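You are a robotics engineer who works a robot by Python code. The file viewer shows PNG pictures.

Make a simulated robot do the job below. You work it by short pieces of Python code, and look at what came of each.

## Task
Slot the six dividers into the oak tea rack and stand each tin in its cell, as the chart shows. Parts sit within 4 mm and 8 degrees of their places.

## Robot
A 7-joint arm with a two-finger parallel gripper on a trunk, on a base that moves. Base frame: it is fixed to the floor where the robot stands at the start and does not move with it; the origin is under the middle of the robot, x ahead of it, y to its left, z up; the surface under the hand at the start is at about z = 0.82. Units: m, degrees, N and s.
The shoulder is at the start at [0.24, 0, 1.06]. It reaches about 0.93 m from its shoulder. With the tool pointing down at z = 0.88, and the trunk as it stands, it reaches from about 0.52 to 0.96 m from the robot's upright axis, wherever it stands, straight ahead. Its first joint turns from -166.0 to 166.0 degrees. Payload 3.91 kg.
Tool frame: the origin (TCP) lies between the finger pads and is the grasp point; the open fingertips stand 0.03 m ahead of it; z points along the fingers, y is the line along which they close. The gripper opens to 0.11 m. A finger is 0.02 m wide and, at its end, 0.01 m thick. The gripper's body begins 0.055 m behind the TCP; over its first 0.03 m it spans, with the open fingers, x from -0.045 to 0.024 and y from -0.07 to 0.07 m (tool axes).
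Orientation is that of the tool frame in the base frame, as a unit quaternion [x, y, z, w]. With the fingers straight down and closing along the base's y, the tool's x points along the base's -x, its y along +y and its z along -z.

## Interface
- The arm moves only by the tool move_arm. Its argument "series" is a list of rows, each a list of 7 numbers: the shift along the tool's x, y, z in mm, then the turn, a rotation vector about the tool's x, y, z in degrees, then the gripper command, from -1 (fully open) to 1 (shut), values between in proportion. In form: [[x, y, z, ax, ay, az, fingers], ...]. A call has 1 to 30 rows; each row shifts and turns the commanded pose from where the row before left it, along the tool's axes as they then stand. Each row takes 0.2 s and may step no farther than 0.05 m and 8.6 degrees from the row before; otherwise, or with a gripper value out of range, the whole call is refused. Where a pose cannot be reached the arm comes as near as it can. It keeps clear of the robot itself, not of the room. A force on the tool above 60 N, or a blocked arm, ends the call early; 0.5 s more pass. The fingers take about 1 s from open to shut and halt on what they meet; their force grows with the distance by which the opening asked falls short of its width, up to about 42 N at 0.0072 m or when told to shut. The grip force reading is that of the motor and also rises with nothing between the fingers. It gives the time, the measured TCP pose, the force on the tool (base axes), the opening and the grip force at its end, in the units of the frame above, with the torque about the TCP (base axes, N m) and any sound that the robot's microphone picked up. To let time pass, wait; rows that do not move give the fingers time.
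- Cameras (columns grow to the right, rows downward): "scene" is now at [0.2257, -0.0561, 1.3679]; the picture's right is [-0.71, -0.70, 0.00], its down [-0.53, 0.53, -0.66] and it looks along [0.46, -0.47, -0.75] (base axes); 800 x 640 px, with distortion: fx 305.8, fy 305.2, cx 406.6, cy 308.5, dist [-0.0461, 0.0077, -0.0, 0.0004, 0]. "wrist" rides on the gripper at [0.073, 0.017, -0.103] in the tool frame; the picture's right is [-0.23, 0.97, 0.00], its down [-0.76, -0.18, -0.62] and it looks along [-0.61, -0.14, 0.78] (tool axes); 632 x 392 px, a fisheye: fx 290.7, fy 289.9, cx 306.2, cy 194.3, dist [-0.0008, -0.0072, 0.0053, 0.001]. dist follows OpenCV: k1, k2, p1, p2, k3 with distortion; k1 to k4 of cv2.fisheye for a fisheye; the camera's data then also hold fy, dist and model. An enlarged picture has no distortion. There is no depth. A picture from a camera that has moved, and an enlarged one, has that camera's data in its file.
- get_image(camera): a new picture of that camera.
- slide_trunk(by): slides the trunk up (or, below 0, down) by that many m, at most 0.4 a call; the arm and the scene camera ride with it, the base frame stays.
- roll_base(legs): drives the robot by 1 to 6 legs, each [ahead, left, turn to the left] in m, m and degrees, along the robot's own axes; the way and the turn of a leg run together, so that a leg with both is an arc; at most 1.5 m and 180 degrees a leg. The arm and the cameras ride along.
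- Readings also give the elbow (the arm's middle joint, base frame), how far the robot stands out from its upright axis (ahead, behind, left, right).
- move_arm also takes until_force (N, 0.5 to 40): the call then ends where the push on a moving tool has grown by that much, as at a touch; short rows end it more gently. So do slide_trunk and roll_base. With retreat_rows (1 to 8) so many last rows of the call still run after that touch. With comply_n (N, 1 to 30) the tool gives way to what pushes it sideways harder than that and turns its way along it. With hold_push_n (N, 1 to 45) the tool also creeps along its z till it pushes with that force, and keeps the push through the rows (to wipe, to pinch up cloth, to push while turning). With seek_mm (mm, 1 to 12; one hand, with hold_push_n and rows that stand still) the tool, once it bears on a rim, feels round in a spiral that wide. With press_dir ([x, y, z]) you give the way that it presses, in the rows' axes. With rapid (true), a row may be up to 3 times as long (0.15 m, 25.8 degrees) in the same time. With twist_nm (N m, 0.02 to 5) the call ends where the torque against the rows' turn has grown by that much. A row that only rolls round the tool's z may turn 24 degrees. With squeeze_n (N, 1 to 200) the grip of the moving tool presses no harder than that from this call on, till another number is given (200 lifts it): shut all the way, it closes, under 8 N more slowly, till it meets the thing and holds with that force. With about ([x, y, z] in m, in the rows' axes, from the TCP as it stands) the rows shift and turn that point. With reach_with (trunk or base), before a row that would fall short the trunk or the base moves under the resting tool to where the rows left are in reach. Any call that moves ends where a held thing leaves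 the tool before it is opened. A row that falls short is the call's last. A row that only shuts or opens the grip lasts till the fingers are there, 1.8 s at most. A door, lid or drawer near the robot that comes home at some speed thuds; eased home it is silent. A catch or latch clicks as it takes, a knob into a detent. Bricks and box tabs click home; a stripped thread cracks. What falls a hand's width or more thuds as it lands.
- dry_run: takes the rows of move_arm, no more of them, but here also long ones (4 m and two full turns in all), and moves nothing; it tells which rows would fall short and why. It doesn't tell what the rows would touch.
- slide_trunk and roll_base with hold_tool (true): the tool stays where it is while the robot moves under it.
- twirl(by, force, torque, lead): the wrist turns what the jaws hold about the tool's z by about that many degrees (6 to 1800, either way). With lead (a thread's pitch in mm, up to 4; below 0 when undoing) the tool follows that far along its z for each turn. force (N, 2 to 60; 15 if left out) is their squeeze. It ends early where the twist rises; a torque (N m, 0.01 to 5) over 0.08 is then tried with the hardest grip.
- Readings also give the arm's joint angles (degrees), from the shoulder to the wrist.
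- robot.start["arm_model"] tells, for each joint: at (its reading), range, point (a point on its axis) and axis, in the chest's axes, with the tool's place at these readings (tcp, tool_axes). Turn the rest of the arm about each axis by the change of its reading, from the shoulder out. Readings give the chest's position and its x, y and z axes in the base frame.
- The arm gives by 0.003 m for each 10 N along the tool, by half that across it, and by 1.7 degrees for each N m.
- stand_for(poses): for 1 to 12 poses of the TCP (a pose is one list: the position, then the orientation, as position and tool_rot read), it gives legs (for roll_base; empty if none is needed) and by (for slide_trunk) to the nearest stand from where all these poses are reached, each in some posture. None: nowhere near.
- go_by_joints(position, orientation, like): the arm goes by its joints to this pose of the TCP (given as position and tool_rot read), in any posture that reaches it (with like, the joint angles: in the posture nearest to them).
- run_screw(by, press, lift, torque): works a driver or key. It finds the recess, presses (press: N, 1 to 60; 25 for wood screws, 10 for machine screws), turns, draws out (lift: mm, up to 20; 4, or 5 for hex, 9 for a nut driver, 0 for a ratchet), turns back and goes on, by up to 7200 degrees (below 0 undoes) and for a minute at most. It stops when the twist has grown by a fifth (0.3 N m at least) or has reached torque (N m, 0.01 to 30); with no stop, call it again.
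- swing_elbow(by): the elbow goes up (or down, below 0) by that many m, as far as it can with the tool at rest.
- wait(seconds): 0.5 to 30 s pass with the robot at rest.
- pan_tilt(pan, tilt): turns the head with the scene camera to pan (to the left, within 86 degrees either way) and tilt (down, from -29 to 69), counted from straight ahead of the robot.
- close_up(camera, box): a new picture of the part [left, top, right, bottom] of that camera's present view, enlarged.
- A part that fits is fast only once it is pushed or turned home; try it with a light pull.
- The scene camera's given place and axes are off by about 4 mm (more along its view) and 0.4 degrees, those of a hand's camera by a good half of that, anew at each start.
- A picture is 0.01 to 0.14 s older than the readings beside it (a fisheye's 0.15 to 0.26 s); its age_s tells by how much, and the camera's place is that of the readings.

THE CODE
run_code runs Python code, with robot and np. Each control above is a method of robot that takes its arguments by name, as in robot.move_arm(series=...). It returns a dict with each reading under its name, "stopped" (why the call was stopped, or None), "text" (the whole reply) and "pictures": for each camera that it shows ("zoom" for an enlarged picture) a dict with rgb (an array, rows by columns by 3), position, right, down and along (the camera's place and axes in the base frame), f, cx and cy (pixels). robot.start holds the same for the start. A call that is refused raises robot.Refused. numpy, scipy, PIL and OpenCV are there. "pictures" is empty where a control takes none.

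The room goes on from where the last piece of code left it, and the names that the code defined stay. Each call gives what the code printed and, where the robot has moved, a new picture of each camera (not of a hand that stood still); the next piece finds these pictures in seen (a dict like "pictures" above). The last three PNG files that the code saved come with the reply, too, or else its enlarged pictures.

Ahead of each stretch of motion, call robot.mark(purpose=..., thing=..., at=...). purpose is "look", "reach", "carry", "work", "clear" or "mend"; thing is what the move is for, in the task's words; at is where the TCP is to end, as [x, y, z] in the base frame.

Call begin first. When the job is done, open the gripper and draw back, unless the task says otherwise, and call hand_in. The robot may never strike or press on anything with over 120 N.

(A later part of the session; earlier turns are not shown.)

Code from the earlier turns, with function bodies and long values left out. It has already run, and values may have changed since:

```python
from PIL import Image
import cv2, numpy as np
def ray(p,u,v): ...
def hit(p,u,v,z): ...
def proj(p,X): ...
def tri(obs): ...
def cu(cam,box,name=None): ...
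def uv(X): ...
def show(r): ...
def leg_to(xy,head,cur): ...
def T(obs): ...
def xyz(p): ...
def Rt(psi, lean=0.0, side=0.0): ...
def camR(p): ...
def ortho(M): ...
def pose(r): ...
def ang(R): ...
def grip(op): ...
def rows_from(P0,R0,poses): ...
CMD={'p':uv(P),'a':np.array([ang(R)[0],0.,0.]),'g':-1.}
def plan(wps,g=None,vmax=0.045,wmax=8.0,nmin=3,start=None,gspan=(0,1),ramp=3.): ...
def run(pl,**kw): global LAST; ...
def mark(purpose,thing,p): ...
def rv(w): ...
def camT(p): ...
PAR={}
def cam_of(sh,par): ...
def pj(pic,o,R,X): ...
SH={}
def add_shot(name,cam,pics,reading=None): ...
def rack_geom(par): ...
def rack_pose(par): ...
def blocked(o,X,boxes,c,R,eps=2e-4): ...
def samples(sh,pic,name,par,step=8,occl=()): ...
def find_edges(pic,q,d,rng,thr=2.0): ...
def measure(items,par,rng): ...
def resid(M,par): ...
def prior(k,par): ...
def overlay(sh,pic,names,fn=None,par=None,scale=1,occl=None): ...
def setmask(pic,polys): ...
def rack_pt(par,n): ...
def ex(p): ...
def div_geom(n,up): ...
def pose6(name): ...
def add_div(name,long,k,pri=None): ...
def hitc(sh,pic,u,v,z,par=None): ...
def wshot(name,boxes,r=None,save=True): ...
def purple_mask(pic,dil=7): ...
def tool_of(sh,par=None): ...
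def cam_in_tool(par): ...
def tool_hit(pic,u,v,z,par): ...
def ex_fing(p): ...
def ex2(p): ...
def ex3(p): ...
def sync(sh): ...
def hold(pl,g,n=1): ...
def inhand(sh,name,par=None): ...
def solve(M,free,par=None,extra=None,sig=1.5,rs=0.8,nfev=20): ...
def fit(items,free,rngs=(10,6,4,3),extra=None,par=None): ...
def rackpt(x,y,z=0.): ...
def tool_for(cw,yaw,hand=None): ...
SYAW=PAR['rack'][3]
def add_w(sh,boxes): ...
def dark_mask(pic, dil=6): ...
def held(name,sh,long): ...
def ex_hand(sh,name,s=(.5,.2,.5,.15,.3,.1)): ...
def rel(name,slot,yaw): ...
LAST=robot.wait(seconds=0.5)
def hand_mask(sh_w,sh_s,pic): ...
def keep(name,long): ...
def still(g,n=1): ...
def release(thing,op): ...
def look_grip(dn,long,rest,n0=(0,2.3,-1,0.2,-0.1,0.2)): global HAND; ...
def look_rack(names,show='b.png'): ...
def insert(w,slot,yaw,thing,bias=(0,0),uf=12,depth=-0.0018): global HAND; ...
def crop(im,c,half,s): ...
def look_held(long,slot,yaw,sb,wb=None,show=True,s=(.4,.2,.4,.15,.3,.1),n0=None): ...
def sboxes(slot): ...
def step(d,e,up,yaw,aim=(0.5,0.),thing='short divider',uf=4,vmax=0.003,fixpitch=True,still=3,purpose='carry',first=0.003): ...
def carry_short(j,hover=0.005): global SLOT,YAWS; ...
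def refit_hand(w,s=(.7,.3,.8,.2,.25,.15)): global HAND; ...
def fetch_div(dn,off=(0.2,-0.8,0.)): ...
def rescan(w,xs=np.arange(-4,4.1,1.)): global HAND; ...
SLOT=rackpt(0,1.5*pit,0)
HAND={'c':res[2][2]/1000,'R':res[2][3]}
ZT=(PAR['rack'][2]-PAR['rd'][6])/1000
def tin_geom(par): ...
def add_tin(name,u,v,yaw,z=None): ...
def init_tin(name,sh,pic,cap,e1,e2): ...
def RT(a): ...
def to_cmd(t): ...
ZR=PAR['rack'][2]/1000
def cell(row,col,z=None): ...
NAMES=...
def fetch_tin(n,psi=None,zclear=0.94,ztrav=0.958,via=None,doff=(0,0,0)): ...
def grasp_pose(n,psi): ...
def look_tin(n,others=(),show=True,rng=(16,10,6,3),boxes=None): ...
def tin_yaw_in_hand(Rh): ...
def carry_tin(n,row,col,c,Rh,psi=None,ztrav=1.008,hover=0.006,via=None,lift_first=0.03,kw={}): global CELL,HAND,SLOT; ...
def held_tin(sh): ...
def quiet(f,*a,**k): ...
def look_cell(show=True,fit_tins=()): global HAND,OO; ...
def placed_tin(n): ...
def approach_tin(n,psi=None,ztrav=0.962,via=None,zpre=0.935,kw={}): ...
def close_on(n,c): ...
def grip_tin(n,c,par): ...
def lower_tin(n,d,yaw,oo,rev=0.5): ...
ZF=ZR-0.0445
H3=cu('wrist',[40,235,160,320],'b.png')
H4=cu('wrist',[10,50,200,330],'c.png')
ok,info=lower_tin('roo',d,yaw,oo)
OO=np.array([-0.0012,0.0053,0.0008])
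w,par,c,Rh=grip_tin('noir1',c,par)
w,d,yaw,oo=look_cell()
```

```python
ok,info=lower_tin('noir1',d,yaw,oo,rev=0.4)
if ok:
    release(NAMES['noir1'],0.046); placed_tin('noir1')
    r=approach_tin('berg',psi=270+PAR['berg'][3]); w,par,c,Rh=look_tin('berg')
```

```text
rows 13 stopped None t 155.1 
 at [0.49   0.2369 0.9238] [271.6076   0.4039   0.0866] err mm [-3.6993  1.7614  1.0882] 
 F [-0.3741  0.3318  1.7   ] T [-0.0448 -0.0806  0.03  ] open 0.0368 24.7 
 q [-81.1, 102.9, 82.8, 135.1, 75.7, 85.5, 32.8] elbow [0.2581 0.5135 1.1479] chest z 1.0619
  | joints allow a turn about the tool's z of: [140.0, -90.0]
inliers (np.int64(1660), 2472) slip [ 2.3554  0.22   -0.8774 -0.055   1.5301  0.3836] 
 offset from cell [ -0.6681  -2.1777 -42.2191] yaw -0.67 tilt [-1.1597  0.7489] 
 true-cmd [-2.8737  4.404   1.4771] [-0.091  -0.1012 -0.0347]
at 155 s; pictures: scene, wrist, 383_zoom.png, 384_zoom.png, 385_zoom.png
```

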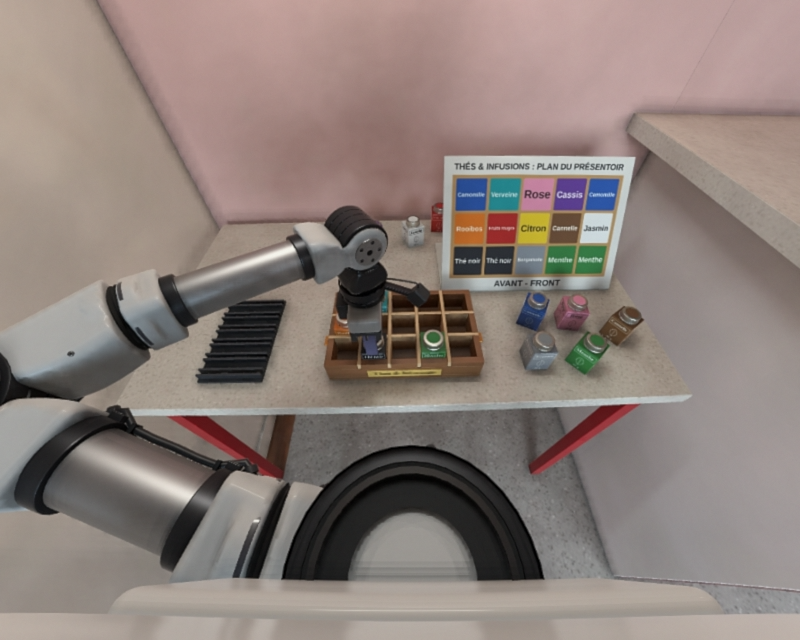

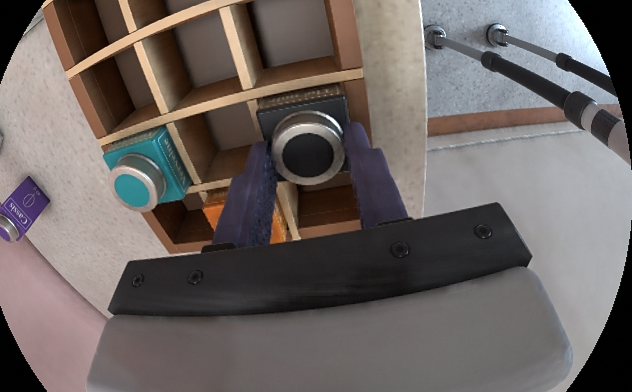

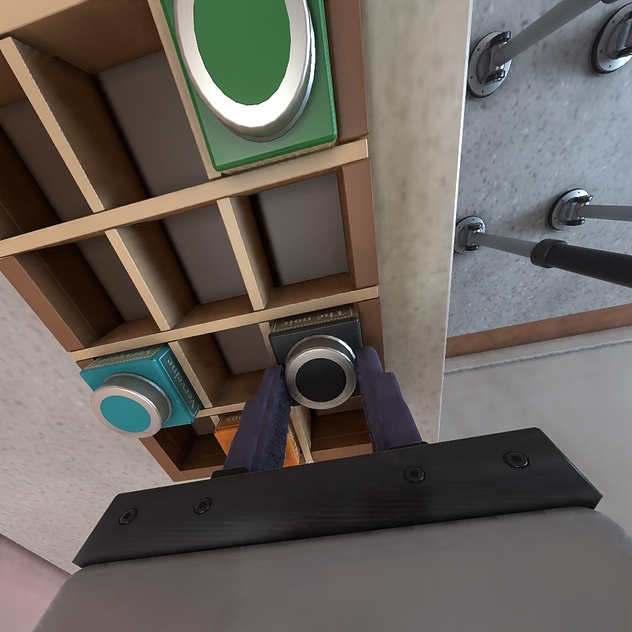

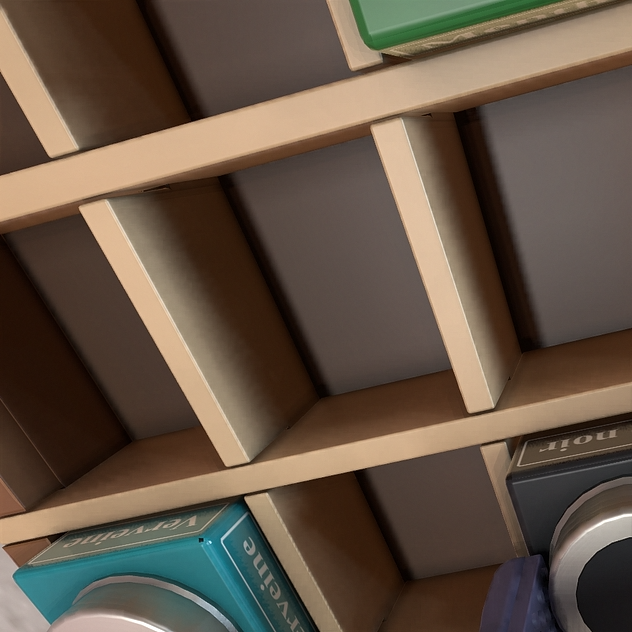

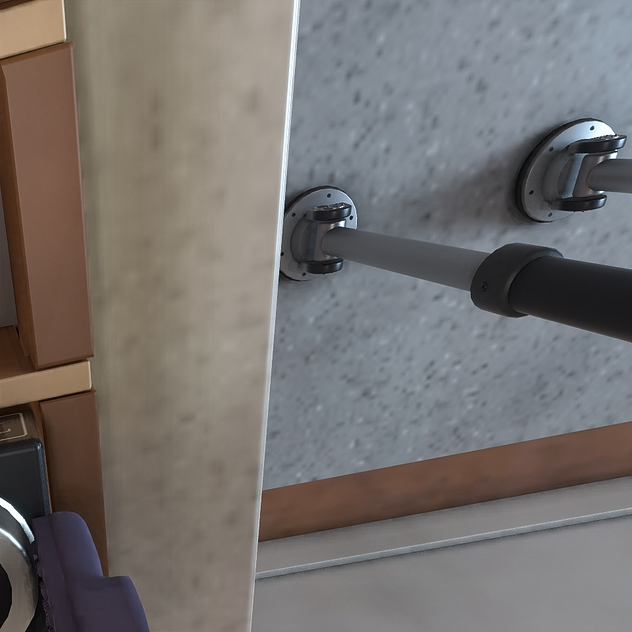

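```python
def lower_tin(n,d,yaw,oo,rev=0.4):
    p=CMD['p'];a=CMD['a'].copy(); dd=np.array([d[0],d[1]-np.clip(rev*(oo[1]-OO[1])*1000,-.8,.8),0]); lat=rv([0,0,SYAW])@(-dd)/1000
    if abs(yaw)>0.7: a[0]-=yaw
    dz=-(d[2]/1000+ZR-ZF); mark('carry',NAMES[n],p+lat+[0,0,dz])
    pl=plan([np.r_[p+lat+[0,0,-max(0.0005,d[2]/1000-0.004)],a],np.r_[p+lat+[0,0,dz],a]],vmax=0.005,ramp=2.5)
    z0=LAST['position'][2]; r=run(hold(pl,1.,1),until_force=7); short=(r['position'][2]-z0-dz)*1000
    print('short of the floor by %.1f mm'%short)
    if r['stopped']: CMD['p'][2]+=short/1000
    return short<4.5
release(NAMES['noir1'],0.046); placed_tin('noir1')
OO=np.array([-0.0018,0.0042,0.0008])
r=approach_tin('berg',psi=270+PAR['berg'][3]); w,par,c,Rh=look_tin('berg')
```

```text
rows 1 stopped None t 155.9 
 at [0.4902 0.2369 0.9238] [271.7157   0.2991  -0.4883] err mm [-3.4833  1.7035  1.0882] 
 F [-0.7878 -1.039   0.7   ] T [ 0.0357 -0.0049 -0.02  ] open 0.0459 0.0 
 q [-80.9, 103.0, 82.9, 134.8, 75.3, 85.8, 33.0] elbow [0.2614 0.5146 1.1482] chest z 1.0618
  | mean force: [0.07, 0.33, 0.38]
  | joints allow a turn about the tool's z of: [140.0, -90.0]
rows 15 stopped None t 159.0 
 at [ 0.4866 -0.0862  0.9395] [270.7356   0.4031   0.0897] err mm [-4.8988  0.4717  4.5   ] 
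 F [-0.391   0.6141  0.2   ] T [0.0124 0.0291 0.02  ] open 0.057 0.1 
 q [-23.7, 107.0, 87.0, 119.3, 73.8, 83.9, -7.2] elbow [0.4924 0.2708 1.1675] chest z 1.0636
  | mean force: [0.04, -0.03, 0.01]
  | joints allow a turn about the tool's z of: [180.0, -170.0]
n 220 med 0.42
berg seen [491.2866 -81.6839 813.3687   0.668    0.2414  -0.0396] was [489.9643 -84.4714 815.5822   1.2419] 
  in tool [ -3.9918  -1.6969 122.4797] angles [-90.2846   0.5124  -0.0767]
at 159 s; pictures: scene, wrist, a.png
```

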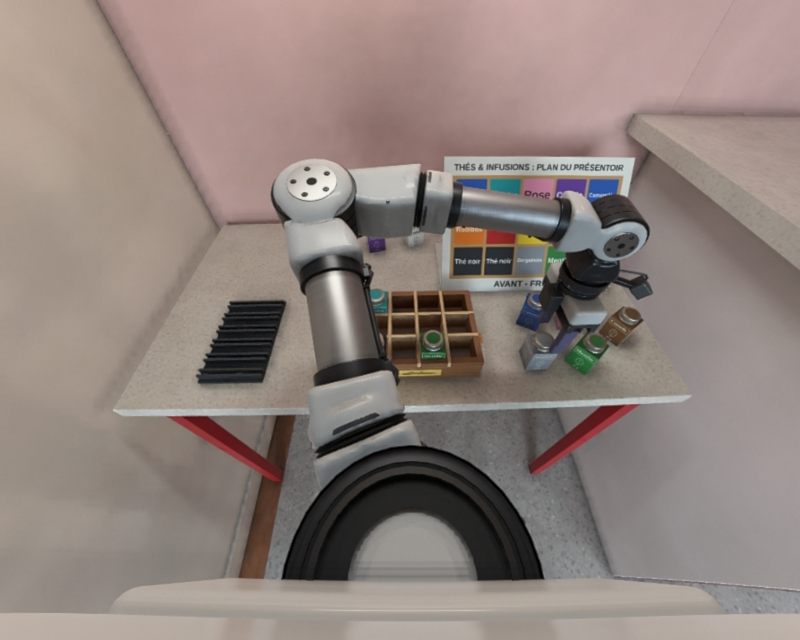

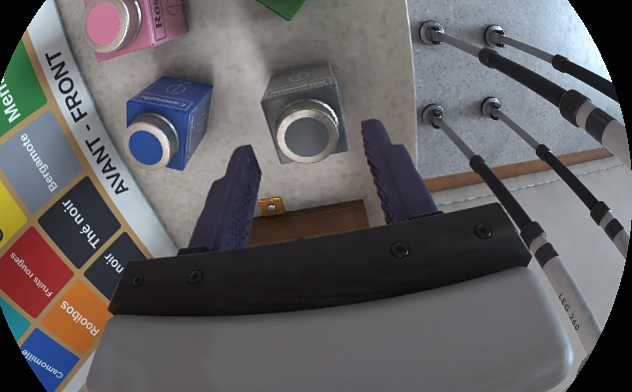

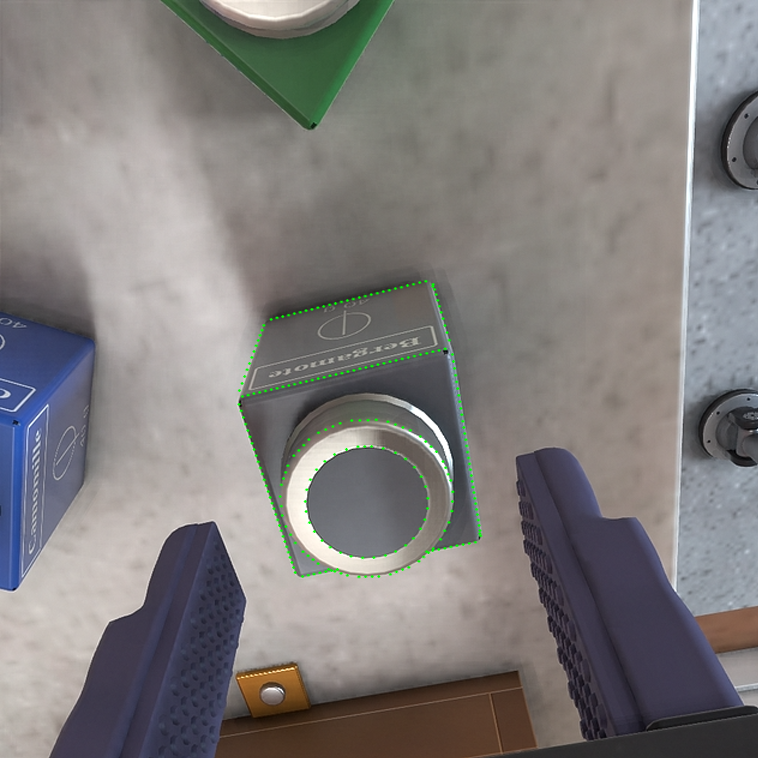

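```python
def carry_tin(n,row,col,c,Rh,psi=None,ztrav=1.016,hover=0.006,via=None,lift_first=0.03,kw={}):
    global HAND,SLOT,CELL
    HAND={'c':c.copy(),'R':Rh.copy()}; SLOT=cell(row,col,ZR); CELL=(row,col)
    y0=tin_yaw_in_hand(Rh); want=CMD['a'][0] if psi is None else psi
    ps=180+SYAW-y0; ps+=90*round((want-ps)/90)
    a=np.array([ps,0,0]); t=np.r_[SLOT+[0,0,hover]-RT(a)@c,a]; tg=to_cmd(t)
    p=CMD['p'];a0=CMD['a']; D=tg[:2]-p[:2]; L=np.linalg.norm(D); D/=L; e=min(0.028,L/4); da=tg[3:]-a0
    mark('carry',NAMES[n],t-[0,0,ZR-ZF+hover,0,0,0])
    wps=[(p[0],p[1],p[2]+lift_first),(*(p[:2]+D*0.004),ztrav-0.028,*(a0+da*0.03)),(*(p[:2]+D*e),ztrav,*(a0+da*0.15))]+(via or [])+[(*(tg[:2]-D*e),ztrav+0.002,*(a0+da*0.97)),(tg[0],tg[1],tg[2]+0.031,*tg[3:]),tg]
    pl=plan(wps,vmax=0.032,wmax=7.5,ramp=4)
    return run(hold(pl,1.,3),**kw)
w,par,c,Rh=grip_tin('berg',c,par); print(c*1000,tin_yaw_in_hand(Rh))
r=carry_tin('berg',2,2,c,Rh,psi=270)
w,d,yaw,oo=look_cell()
```

```text
rows 7 stopped None t 161.5 
 at [ 0.4874 -0.0839  0.9103] [270.7356   0.4031   0.0897] err mm [-5.6296 -0.4603  2.2924] 
 F [-0.3233 -0.5152 -0.1   ] T [0.0066 0.0075 0.03  ] open 0.0463 22.3 
 q [-23.8, 105.2, 90.2, 120.3, 77.0, 81.8, -7.6] elbow [0.4945 0.2799 1.1578] chest z 1.0636
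  | mean force: [0.06, 0.03, -0.07]
  | joints allow a turn about the tool's z of: [180.0, -170.0]
Traceback (most recent call last):
  File "code77", line 13, in <module>
    w,par,c,Rh=grip_tin('berg',c,par); print(c*1000,tin_yaw_in_hand(Rh))
               ~~~~~~~~^^^^^^^^^^^^^^
  File "code70", line 3, in grip_tin
    r=close_on(n,c); assert 0.035<r['opening']<0.040, r['opening']
                            ^^^^^^^^^^^^^^^^^^^^^^^^
AssertionError: 0.0463
at 162 s; pictures: scene, wrist
```

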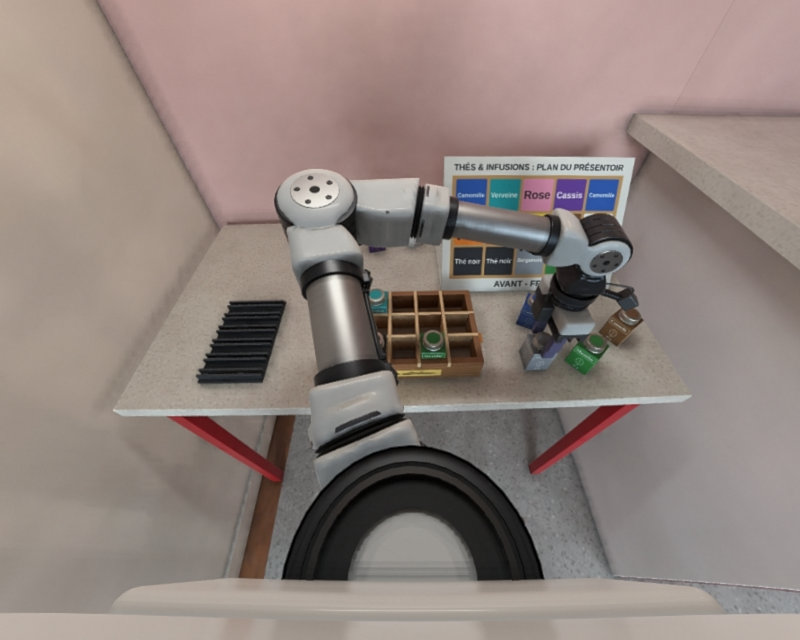

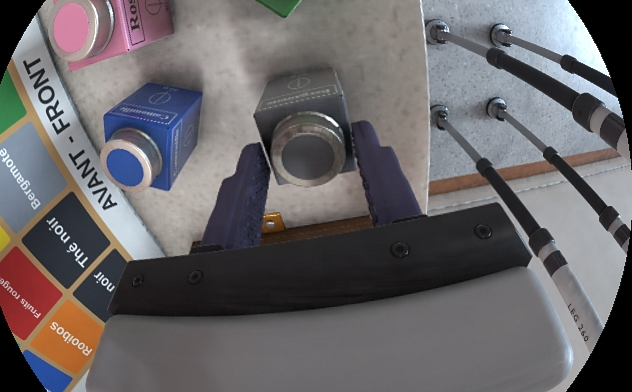

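```python
GZ=0.0972
def regrip(n):
    p=CMD['p'];a=CMD['a']; mark('mend',NAMES[n],p+[0,0,0.0035])
    q1=np.r_[p,a];q2=np.r_[p+[0,0,0.0035],a]
    r=run([(q1,grip(0.052)),(q2,grip(0.052)),(q2,grip(0.052)),(q2,1.),(q2,1.)],squeeze_n=25)
    assert 0.035<r['opening']<0.040, r['opening']
PAR['berg'][:4]=par['berg'][:4]
print('was',quiet(look_tin,'berg',show=False)[2]*1000)
regrip('berg'); w,par,c,Rh=quiet(look_tin,'berg',show=False); print(c*1000,tin_yaw_in_hand(Rh))
r=carry_tin('berg',2,2,c,Rh,psi=270)
w,d,yaw,oo=look_cell()
```

```text
was [-0.6358 -0.135  94.1958]
rows 5 stopped None t 164.2 
 at [ 0.488  -0.0829  0.9147] [270.7356   0.4031   0.0897] err mm [-4.983   0.5702  3.1924] 
 F [ 0.0169 -0.2823 -0.2   ] T [-0.0282 -0.0017  0.    ] open 0.0366 21.8 
 q [-23.9, 105.4, 89.8, 120.3, 76.6, 82.0, -7.5] elbow [0.4958 0.2784 1.1581] chest z 1.0636
  | mean force: [-0.27, 0.14, -0.18]
  | joints allow a turn about the tool's z of: [180.0, -170.0]
[-0.5965 -0.0776 97.4923] -90.00680118353388
rows 18 stopped None t 168.0 
 at [0.4898 0.1809 0.9754] [270.2692   0.5604  -0.4596] err mm [-3.0455  0.7448  2.8967] 
 F [-0.2231 -1.0051 -0.6   ] T [-0.0291  0.0124 -0.02  ] open 0.0366 21.6 
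 q [-71.1, 100.0, 72.5, 133.4, 70.1, 95.1, 23.7] elbow [0.3152 0.496  1.1343] chest z 1.0633
  | mean force: [-0.09, -0.03, -0.86]
  | joints allow a turn about the tool's z of: [150.0, -100.0]
inliers (np.int64(1660), 2156) slip [ 0.1391  0.0329  0.027  -0.024   0.136  -0.0756] 
 offset from cell [-1.7999 -0.8154  7.3462] yaw 0.17 tilt [-0.0958  0.6567] 
 true-cmd [-2.7212  4.3406  2.1703] [ 0.2165  0.3825 -0.2479]
at 168 s; pictures: scene, wrist, a.png
```

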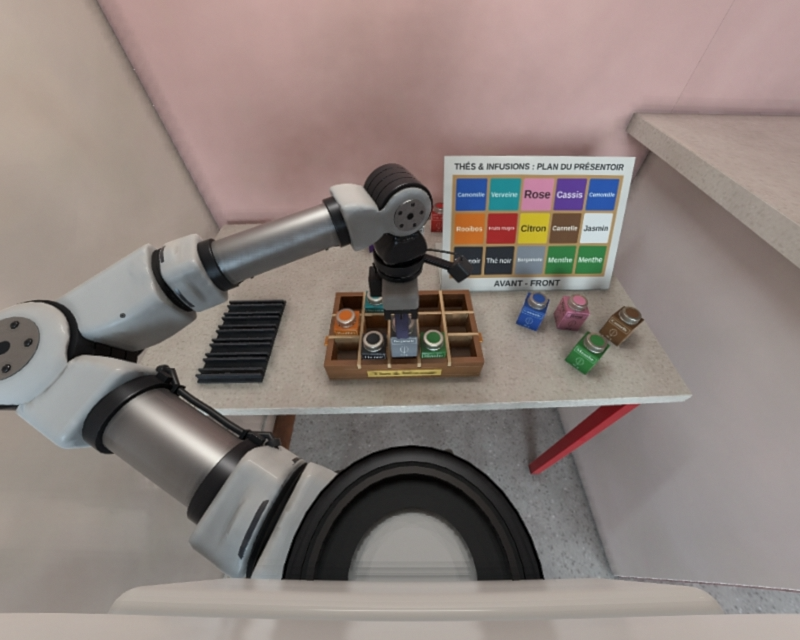

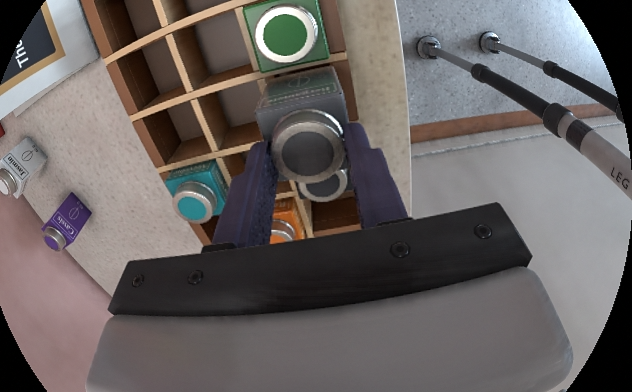

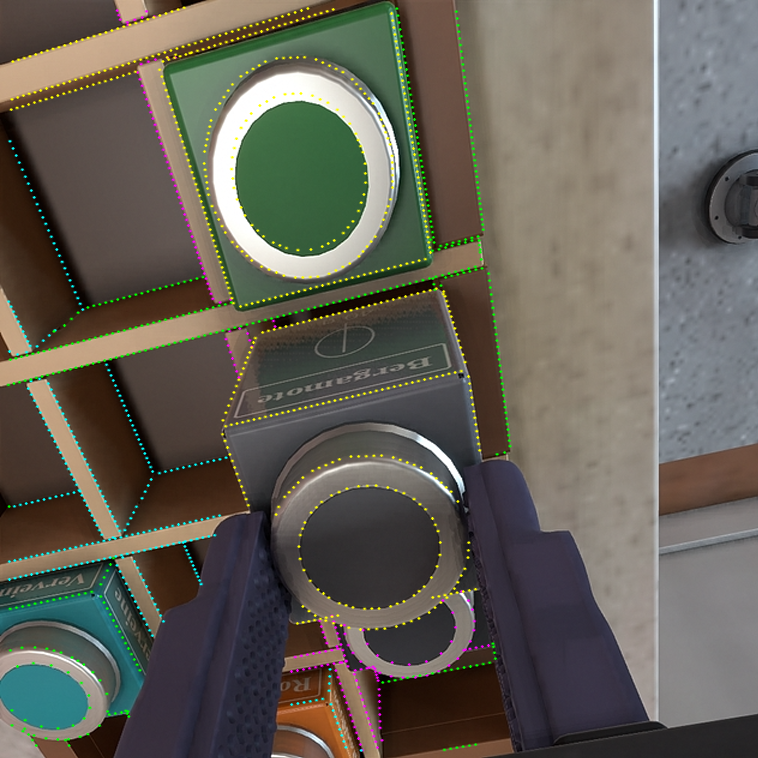

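```python
def approach_tin(n,psi=None,ztrav=0.966,via=None,zpre=0.935,kw={}):
    psi=180+PAR[n][3] if psi is None else psi
    t=grasp_pose(n,psi); t[2]=ZT+GZ; tg=to_cmd(t); tg[2]=zpre
    p=CMD['p'];a=CMD['a']; D=tg[:2]-p[:2]; L=np.linalg.norm(D); D/=L; e=min(0.03,L/4); mark('reach',NAMES[n],t)
    wps=[(p[0],p[1],0.944),(*(p[:2]+D*e),ztrav,*(a+(tg[3:]-a)*0.15))]+(via or [])+[(*(tg[:2]-D*e),ztrav-0.008,*(a+(tg[3:]-a)*0.92)),tg]
    pl=plan(wps,vmax=0.036,wmax=7.5,ramp=3.5); out=[];op=False
    for q,g in pl:
        op=op or q[2]>0.944; out.append((q,grip(0.057) if op else g))
    return run(hold(out,grip(0.057),3),**kw)
OO=np.array([-0.0025,0.0042,0.0015])
if lower_tin('berg',d,yaw,oo):
    release(NAMES['berg'],0.046); placed_tin('berg')
    r=approach_tin('cam1',psi=270+PAR['cam1'][3]); w,par,c,Rh=look_tin('cam1')
```

```text
rows 14 stopped None t 171.1 
 at [0.4908 0.1812 0.9242] [270.2692   0.5604  -0.4596] err mm [-3.7938  0.137   3.5429] 
 F [-1.2126  0.1398  3.4   ] T [ 0.01  -0.049 -0.01 ] open 0.0366 22.0 
 q [-71.1, 96.8, 80.2, 135.7, 77.6, 91.5, 23.2] elbow [0.3156 0.4991 1.1124] chest z 1.0633
  | joints allow a turn about the tool's z of: [150.0, -180.0]
short of the floor by 0.6 mm
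rows 1 stopped None t 171.9 
 at [0.49   0.1817 0.925 ] [270.2688   0.6014  -0.3526] err mm [-4.6083  0.7257  4.3429] 
 F [-0.4645 -0.5237  0.2   ] T [-0.0133 -0.015   0.    ] open 0.0461 0.0 
 q [-71.2, 96.7, 80.3, 135.9, 77.8, 91.4, 23.1] elbow [0.3163 0.4983 1.1109] chest z 1.0633
  | mean force: [-0.15, 0.41, 1.41]
  | joints allow a turn about the tool's z of: [150.0, -180.0]
rows 15 stopped None t 175.0 
 at [ 0.5918 -0.1041  0.9397] [240.2509   0.4558  -0.0472] err mm [-4.2046  1.2195  4.7   ] 
 F [ 0.5139  0.8809 -0.1   ] T [0.0124 0.0291 0.01  ] open 0.0569 0.0 
 q [-18.5, 100.8, 87.1, 99.1, 78.6, 90.9, 37.6] elbow [0.5099 0.2473 1.133 ] chest z 1.0633
  | mean force: [-0.23, 0.02, 0.42]
  | joints allow a turn about the tool's z of: [130.0, -210.0]
n 21 med 0.37
cam1 seen [ 592.0324 -101.2001  813.1681  -29.8503   -0.0136   -0.0007] was [ 592.6904 -102.9992  815.5695  -29.4856] 
  in tool [ -2.6531   0.8664 123.3713] angles [-90.2158   0.3374  -0.1393]
at 175 s; pictures: scene, wrist, a.png
```

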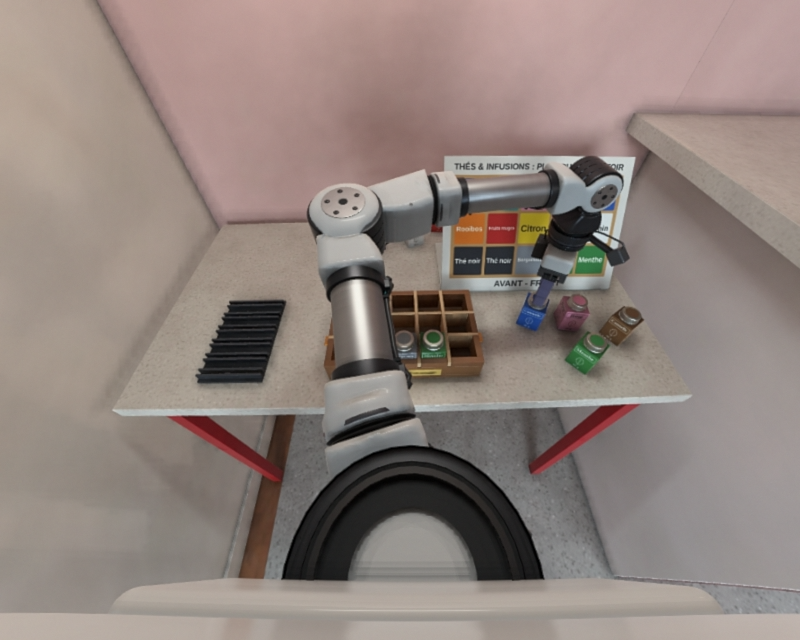

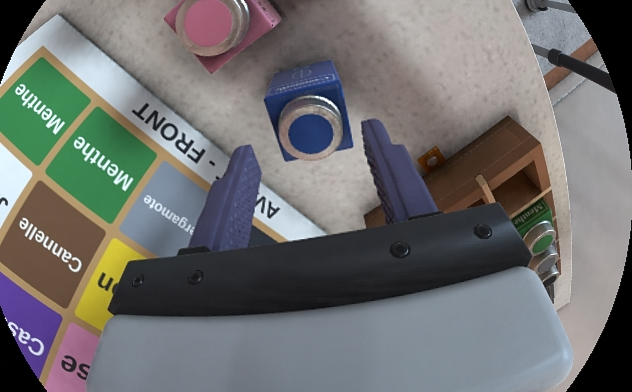

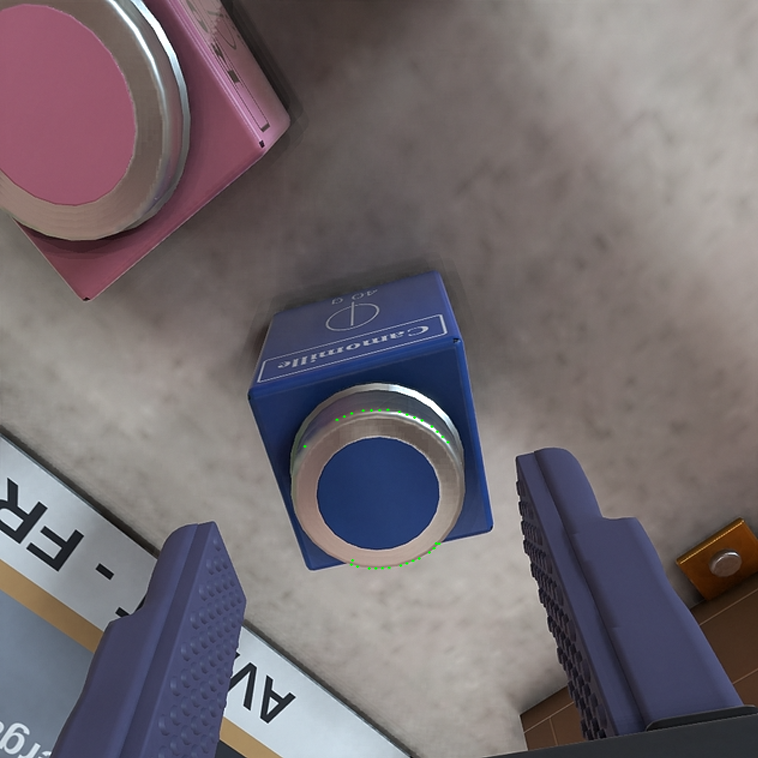

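```python
def finger_mask(pic,op):
    o,R=cam_in_tool(PAR); m=np.zeros(pic['rgb'].shape[:2],np.uint8); h=op/2
    for s in(-1,1):
        for lo,hi in(((-.012,h-.0005,.004),(.010,h+.0115,.032)),((-.016,h-.0005,-.055),(.0145,h+.018,.014))):
            C=np.array([[x,s*y,z] for x in(lo[0],hi[0]) for y in(lo[1],hi[1]) for z in(lo[2],hi[2])])
            q,_=pj(pic,o,R,C); cv2.fillConvexPoly(m,cv2.convexHull(np.clip(q,-5000,5000).astype(np.int32)),1)
    pic['mask']=cv2.dilate(m,np.ones((7,7),np.uint8))>0
def add_w(sh,boxes):
    pics=[cu('wrist',b) for b in boxes]
    for p in pics: finger_mask(p,LAST['opening'])
    if sh in SH: SH[sh]['pics']+=pics
    else: add_shot(sh,'wrist',pics,LAST)
    return pics
w,par,c,Rh=look_tin('cam1')
p=SH[w]['pics'][0]; im=p['rgb'].copy(); im[p['mask']]=im[p['mask']]//2+np.array([100,0,0],np.uint8); Image.fromarray(im).save('b.png')
```

```text
n 225 med 0.38
cam1 seen [ 591.7182 -101.1294  814.0704  -28.6772    0.2345    0.1203] was [ 592.6904 -102.9992  815.5695  -29.4856] 
  in tool [ -2.5536   1.1767 122.4703] angles [-89.0421   0.5826  -0.0254]
at 175 s; pictures: a.png, b.png
```

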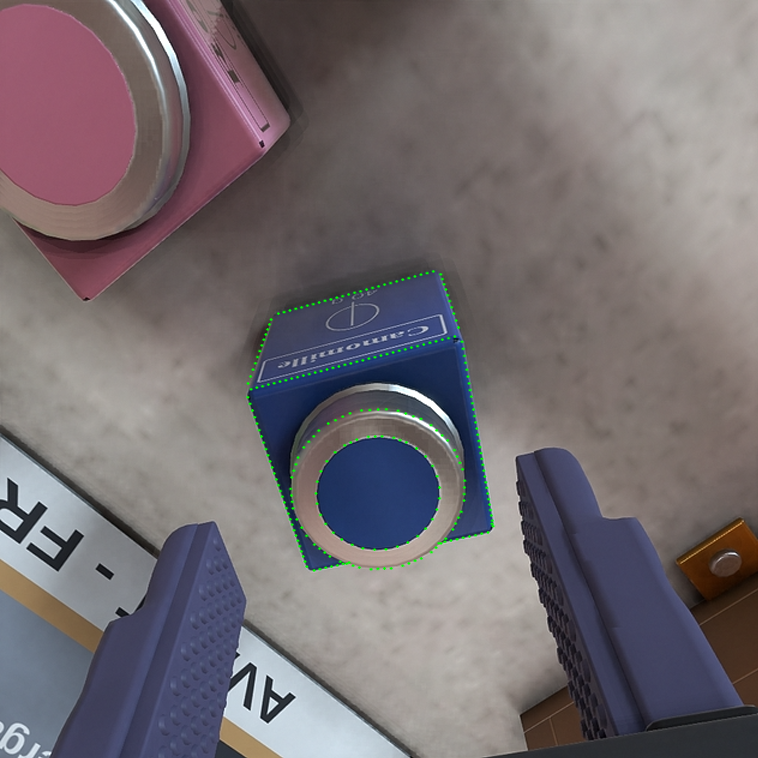

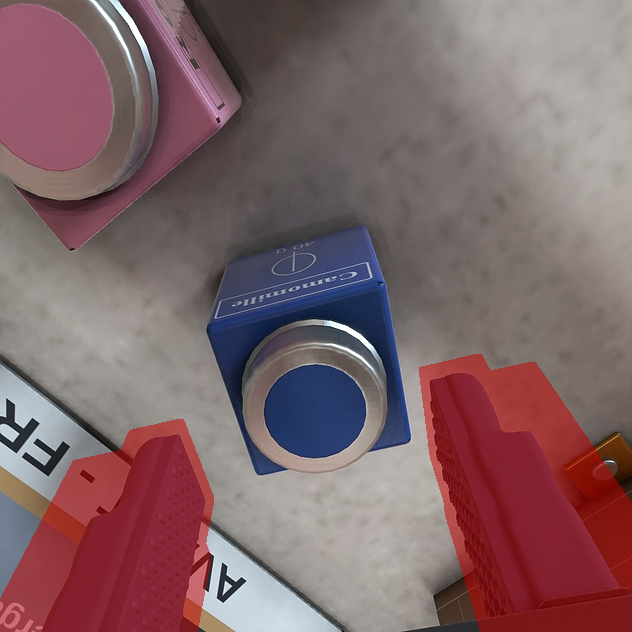

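```python
w,par,c,Rh=grip_tin('cam1',c,par); print(c*1000,tin_yaw_in_hand(Rh))
r=carry_tin('cam1',0,4,c,Rh,psi=270,ztrav=1.004)
w,d,yaw,oo=look_cell()
```

```text
rows 7 stopped None t 177.5 
 at [ 0.5935 -0.1028  0.9144] [240.2509   0.4558  -0.0472] err mm [-2.2376  0.4031  4.668 ] 
 F [-0.8724  0.3727 -0.1   ] T [ 0.0008 -0.0141  0.04  ] open 0.0371 24.7 
 q [-18.8, 99.0, 89.2, 100.2, 80.7, 88.9, 37.2] elbow [0.5107 0.2533 1.1192] chest z 1.0633
  | mean force: [0.02, 0.02, 0.02]
  | joints allow a turn about the tool's z of: [130.0, -210.0]
[-1.2901 -0.1682 97.0499] -89.44792503413903
rows 15 stopped None t 180.6 
 at [0.6006 0.0689 0.9733] [269.3976   0.7111  -0.3879] err mm [-5.1863  0.4295  1.9391] 
 F [ 0.2414 -0.4814 -0.9   ] T [ 0.0083 -0.0208  0.03  ] open 0.0371 24.5 
 q [-44.9, 103.2, 81.2, 110.5, 73.9, 93.1, 22.2] elbow [0.4415 0.3938 1.1483] chest z 1.061
  | mean force: [0.12, -0.17, -0.76]
  | joints allow a turn about the tool's z of: [150.0, -200.0]
inliers (np.int64(1070), 1413) slip [ 0.3019  0.1082 -0.5072 -0.0241 -0.1725 -0.2234] 
 offset from cell [-1.2128 -1.2849  6.9163] yaw 0.07 tilt [0.2974 0.7855] 
 true-cmd [-2.5505  3.616   1.9074] [-0.0225  0.1451 -0.3702]
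at 181 s; pictures: scene, wrist, a.png
```

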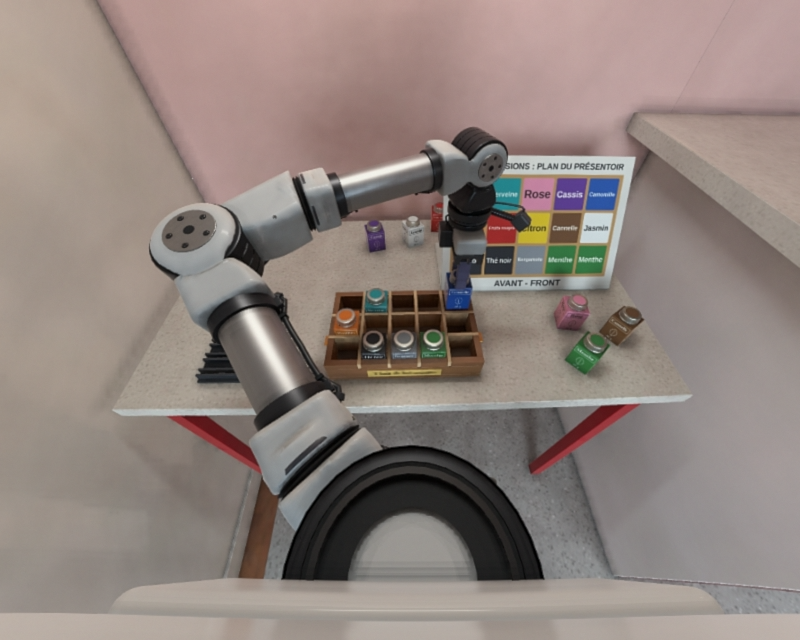

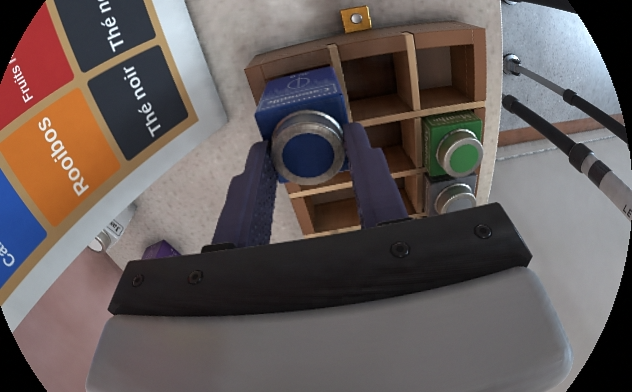

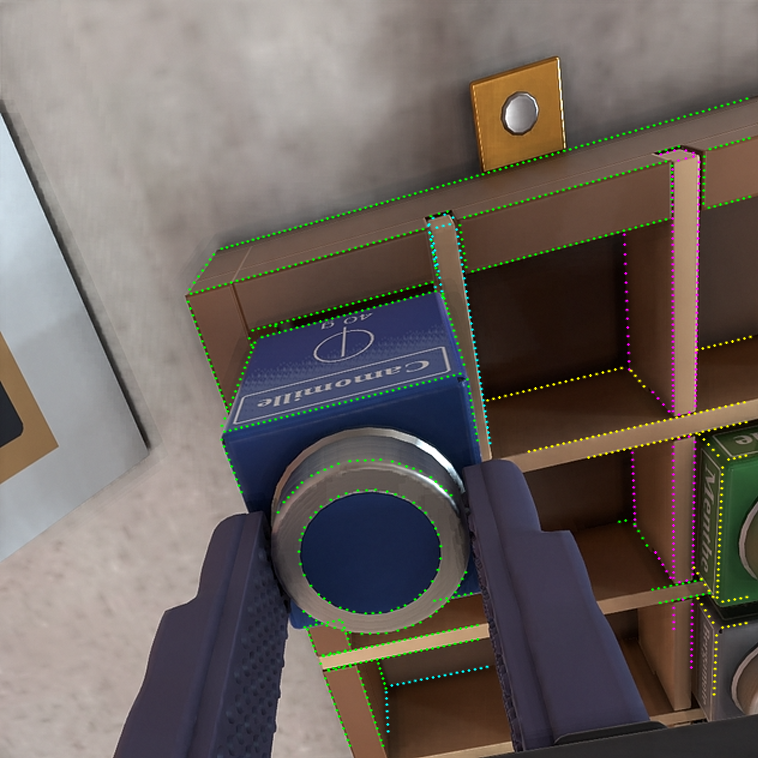

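```python
OO=np.array([-0.0027,0.0039,0.002]); OA=np.array([0.1,0.1,-0.2])
if lower_tin('cam1',d,yaw,oo):
    release(NAMES['cam1'],0.046); placed_tin('cam1')
    r=approach_tin('rose',psi=270+PAR['rose'][3]); w,par,c,Rh=look_tin('rose')
```

```text
rows 14 stopped None t 183.6 
 at [0.6016 0.0689 0.9236] [269.397    0.6038  -0.3479] err mm [-5.395  -0.8315  3.6554] 
 F [ 1.279 -0.065 -0.1  ] T [-0.0075  0.0066 -0.01  ] open 0.0371 24.9 
 q [-44.8, 99.8, 86.3, 112.4, 79.0, 89.3, 21.6] elbow [0.4415 0.3971 1.1226] chest z 1.061
  | joints allow a turn about the tool's z of: [150.0, -200.0]
short of the floor by 1.7 mm
rows 1 stopped None t 184.6 
 at [0.6016 0.0689 0.9236] [269.397    0.6038  -0.3479] err mm [-5.395  -0.8315  3.6554] 
 F [0.2231 1.0051 0.4   ] T [-0.0282 -0.0017 -0.01  ] open 0.0458 0.1 
 q [-44.8, 99.8, 86.3, 112.4, 79.0, 89.3, 21.6] elbow [0.4415 0.3971 1.1226] chest z 1.061
  | mean force: [0.5, -0.24, -0.12]
  | joints allow a turn about the tool's z of: [150.0, -200.0]
rows 14 stopped None t 187.5 
 at [ 0.5811 -0.1887  0.9417] [260.3367   0.5034   0.0943] err mm [-6.9503  0.7783  6.7   ] 
 F [ 0.024   0.7807 -0.2   ] T [-0.0265 -0.0299 -0.03  ] open 0.0571 0.0 
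 q [-5.7, 102.5, 90.1, 89.4, 77.5, 89.6, 14.7] elbow [0.5174 0.1697 1.1377] chest z 1.061
  | mean force: [-0.25, -0.05, -0.4]
  | joints allow a turn about the tool's z of: [150.0, -190.0]
n 219 med 0.49
rose seen [ 587.282  -186.2444  812.7754   -9.1777    0.1926    0.1292] was [ 585.2156 -187.6016  815.558    -9.3481] 
  in tool [ -3.1336  -1.861  124.2656] angles [-89.7864   0.5662   0.2299]
at 188 s; pictures: scene, wrist, a.png
```

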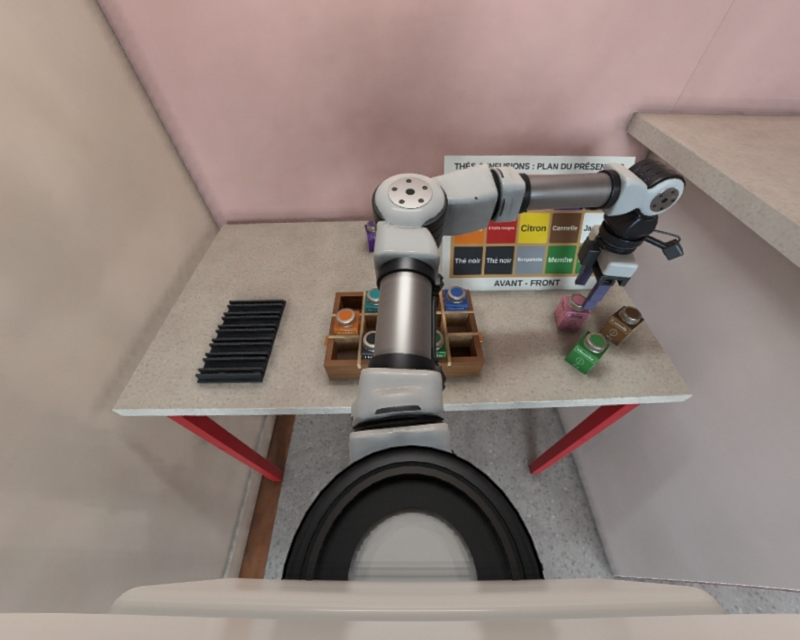

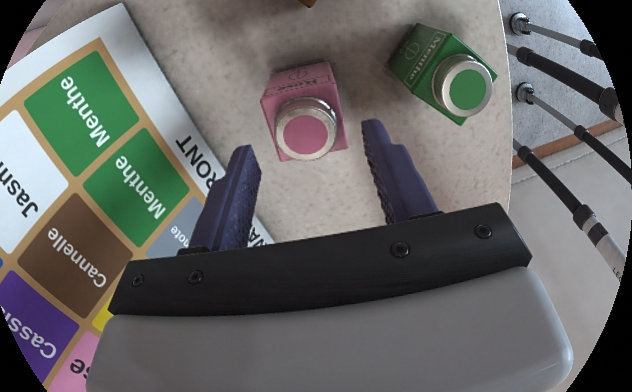

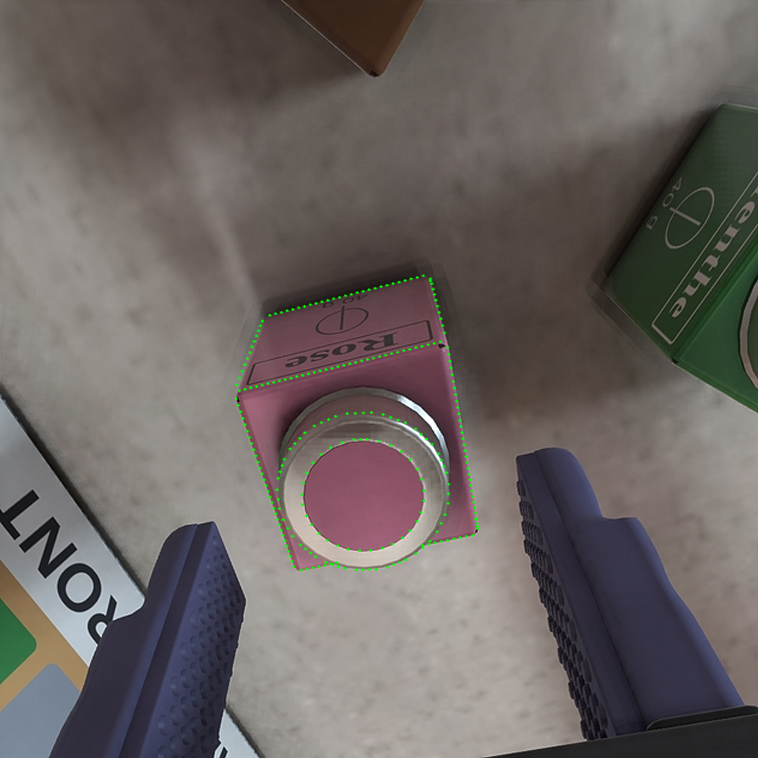

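```python
w,par,c,Rh=grip_tin('rose',c,par); print(c*1000,tin_yaw_in_hand(Rh))
r=carry_tin('rose',0,2,c,Rh,psi=270)
w,d,yaw,oo=look_cell()
```

```text
rows 7 stopped None t 190.1 
 at [ 0.5844 -0.1867  0.9149] [260.3367   0.5034   0.0943] err mm [-5.9172  0.7227  6.9548] 
 F [0.5972 0.6733 0.1   ] T [-0.0614 -0.0391  0.    ] open 0.0373 23.3 
 q [-5.8, 100.5, 92.1, 89.9, 79.5, 87.4, 14.7] elbow [0.5182 0.1709 1.1244] chest z 1.061
  | mean force: [-0.12, -0.1, 0.09]
  | joints allow a turn about the tool's z of: [150.0, -190.0]
[-1.5254  0.0941 96.3012] -89.64825799692417
rows 22 stopped None t 194.6 
 at [0.601  0.179  0.9732] [269.5415   0.3757   0.3488] err mm [-4.515  -1.2406  3.0799] 
 F [ 0.0085 -0.1412 -1.    ] T [ 0.0374 -0.0332  0.03  ] open 0.0373 23.0 
 q [-60.0, 99.1, 78.2, 114.0, 77.0, 96.4, 33.5] elbow [0.3764 0.461  1.1237] chest z 1.0633
  | mean force: [0.24, -0.22, -0.53]
  | joints allow a turn about the tool's z of: [140.0, -210.0]
inliers (np.int64(1717), 2187) slip [ 0.0227  0.13    0.0369 -0.1169  0.0402 -0.1155] 
 offset from cell [-1.2853 -0.8714  5.6626] yaw -0.04 tilt [0.5103 0.043 ] 
 true-cmd [-4.4897  3.1116  1.6999] [-0.0575  0.1401  0.1783]
at 195 s; pictures: scene, wrist, a.png
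```

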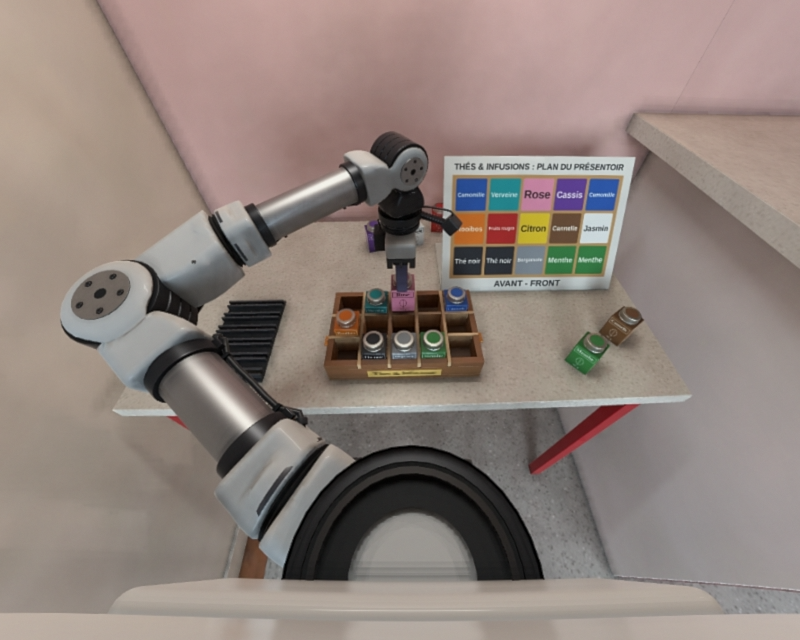

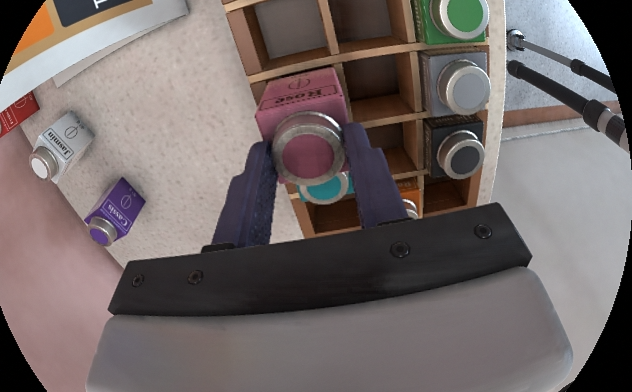

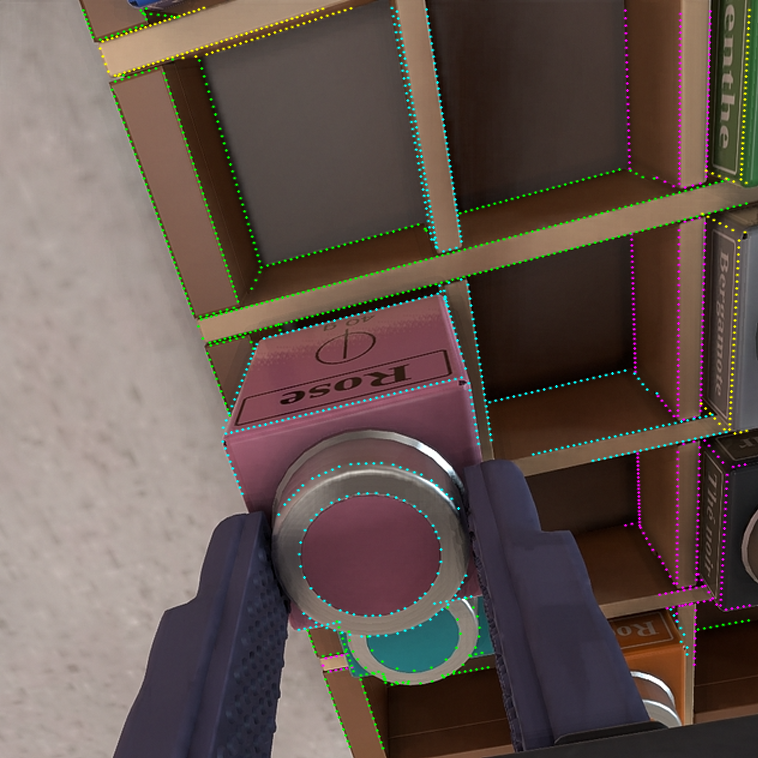

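```python
OO=np.array([-0.0036,0.0035,0.002])
if lower_tin('rose',d,yaw,oo):
    release(NAMES['rose'],0.046); placed_tin('rose')
    r=approach_tin('men2',psi=180+PAR['men2'][3]); w,par,c,Rh=look_tin('men2')
```

```text
rows 13 stopped None t 197.4 
 at [0.6021 0.1816 0.9248] [269.6494   0.2283   0.2814] err mm [-4.6775  0.6524  4.8425] 
 F [-1.2634  0.9868  2.6   ] T [0.0157 0.093  0.03  ] open 0.0373 23.0 
 q [-60.1, 95.8, 83.5, 115.4, 82.0, 92.9, 33.3] elbow [0.3794 0.4648 1.1036] chest z 1.0634
  | joints allow a turn about the tool's z of: [140.0, -210.0]
short of the floor by 1.8 mm
rows 1 stopped None t 198.8 
 at [0.6021 0.1817 0.9249] [269.6487   0.4831   0.308 ] err mm [-4.7523  0.7187  4.9425] 
 F [-0.2823 -0.0169  0.7   ] T [-0.015   0.0133 -0.05  ] open 0.046 0.1 
 q [-60.2, 95.8, 83.4, 115.5, 82.0, 92.9, 33.3] elbow [0.3746 0.4635 1.1039] chest z 1.0633
  | mean force: [0.01, 0.05, -0.04]
  | joints allow a turn about the tool's z of: [140.0, -210.0]
rows 18 stopped None t 202.5 
 at [ 0.4827 -0.1861  0.94  ] [220.4064  -0.0401   0.5713] err mm [-6.1236 -1.2313  5.    ] 
 F [ 0.4814  0.2414 -0.7   ] T [-0.0167  0.0415  0.03  ] open 0.0571 0.2 
 q [-6.9, 100.8, 85.9, 106.4, 79.0, 90.5, 38.4] elbow [0.5197 0.1767 1.1313] chest z 1.0633
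  | mean force: [-0.1, -0.1, -0.05]
  | joints allow a turn about the tool's z of: [130.0, -220.0]
n 225 med 0.38
men2 seen [ 484.4799 -180.582   815.1107   40.8293    0.1374   -0.1422] was [ 483.8419 -182.8405  815.5823   40.4624] 
  in tool [ -2.2686   2.235  121.9048] angles [0.1491 0.7318 0.0267]
at 203 s; pictures: scene, wrist, a.png
```

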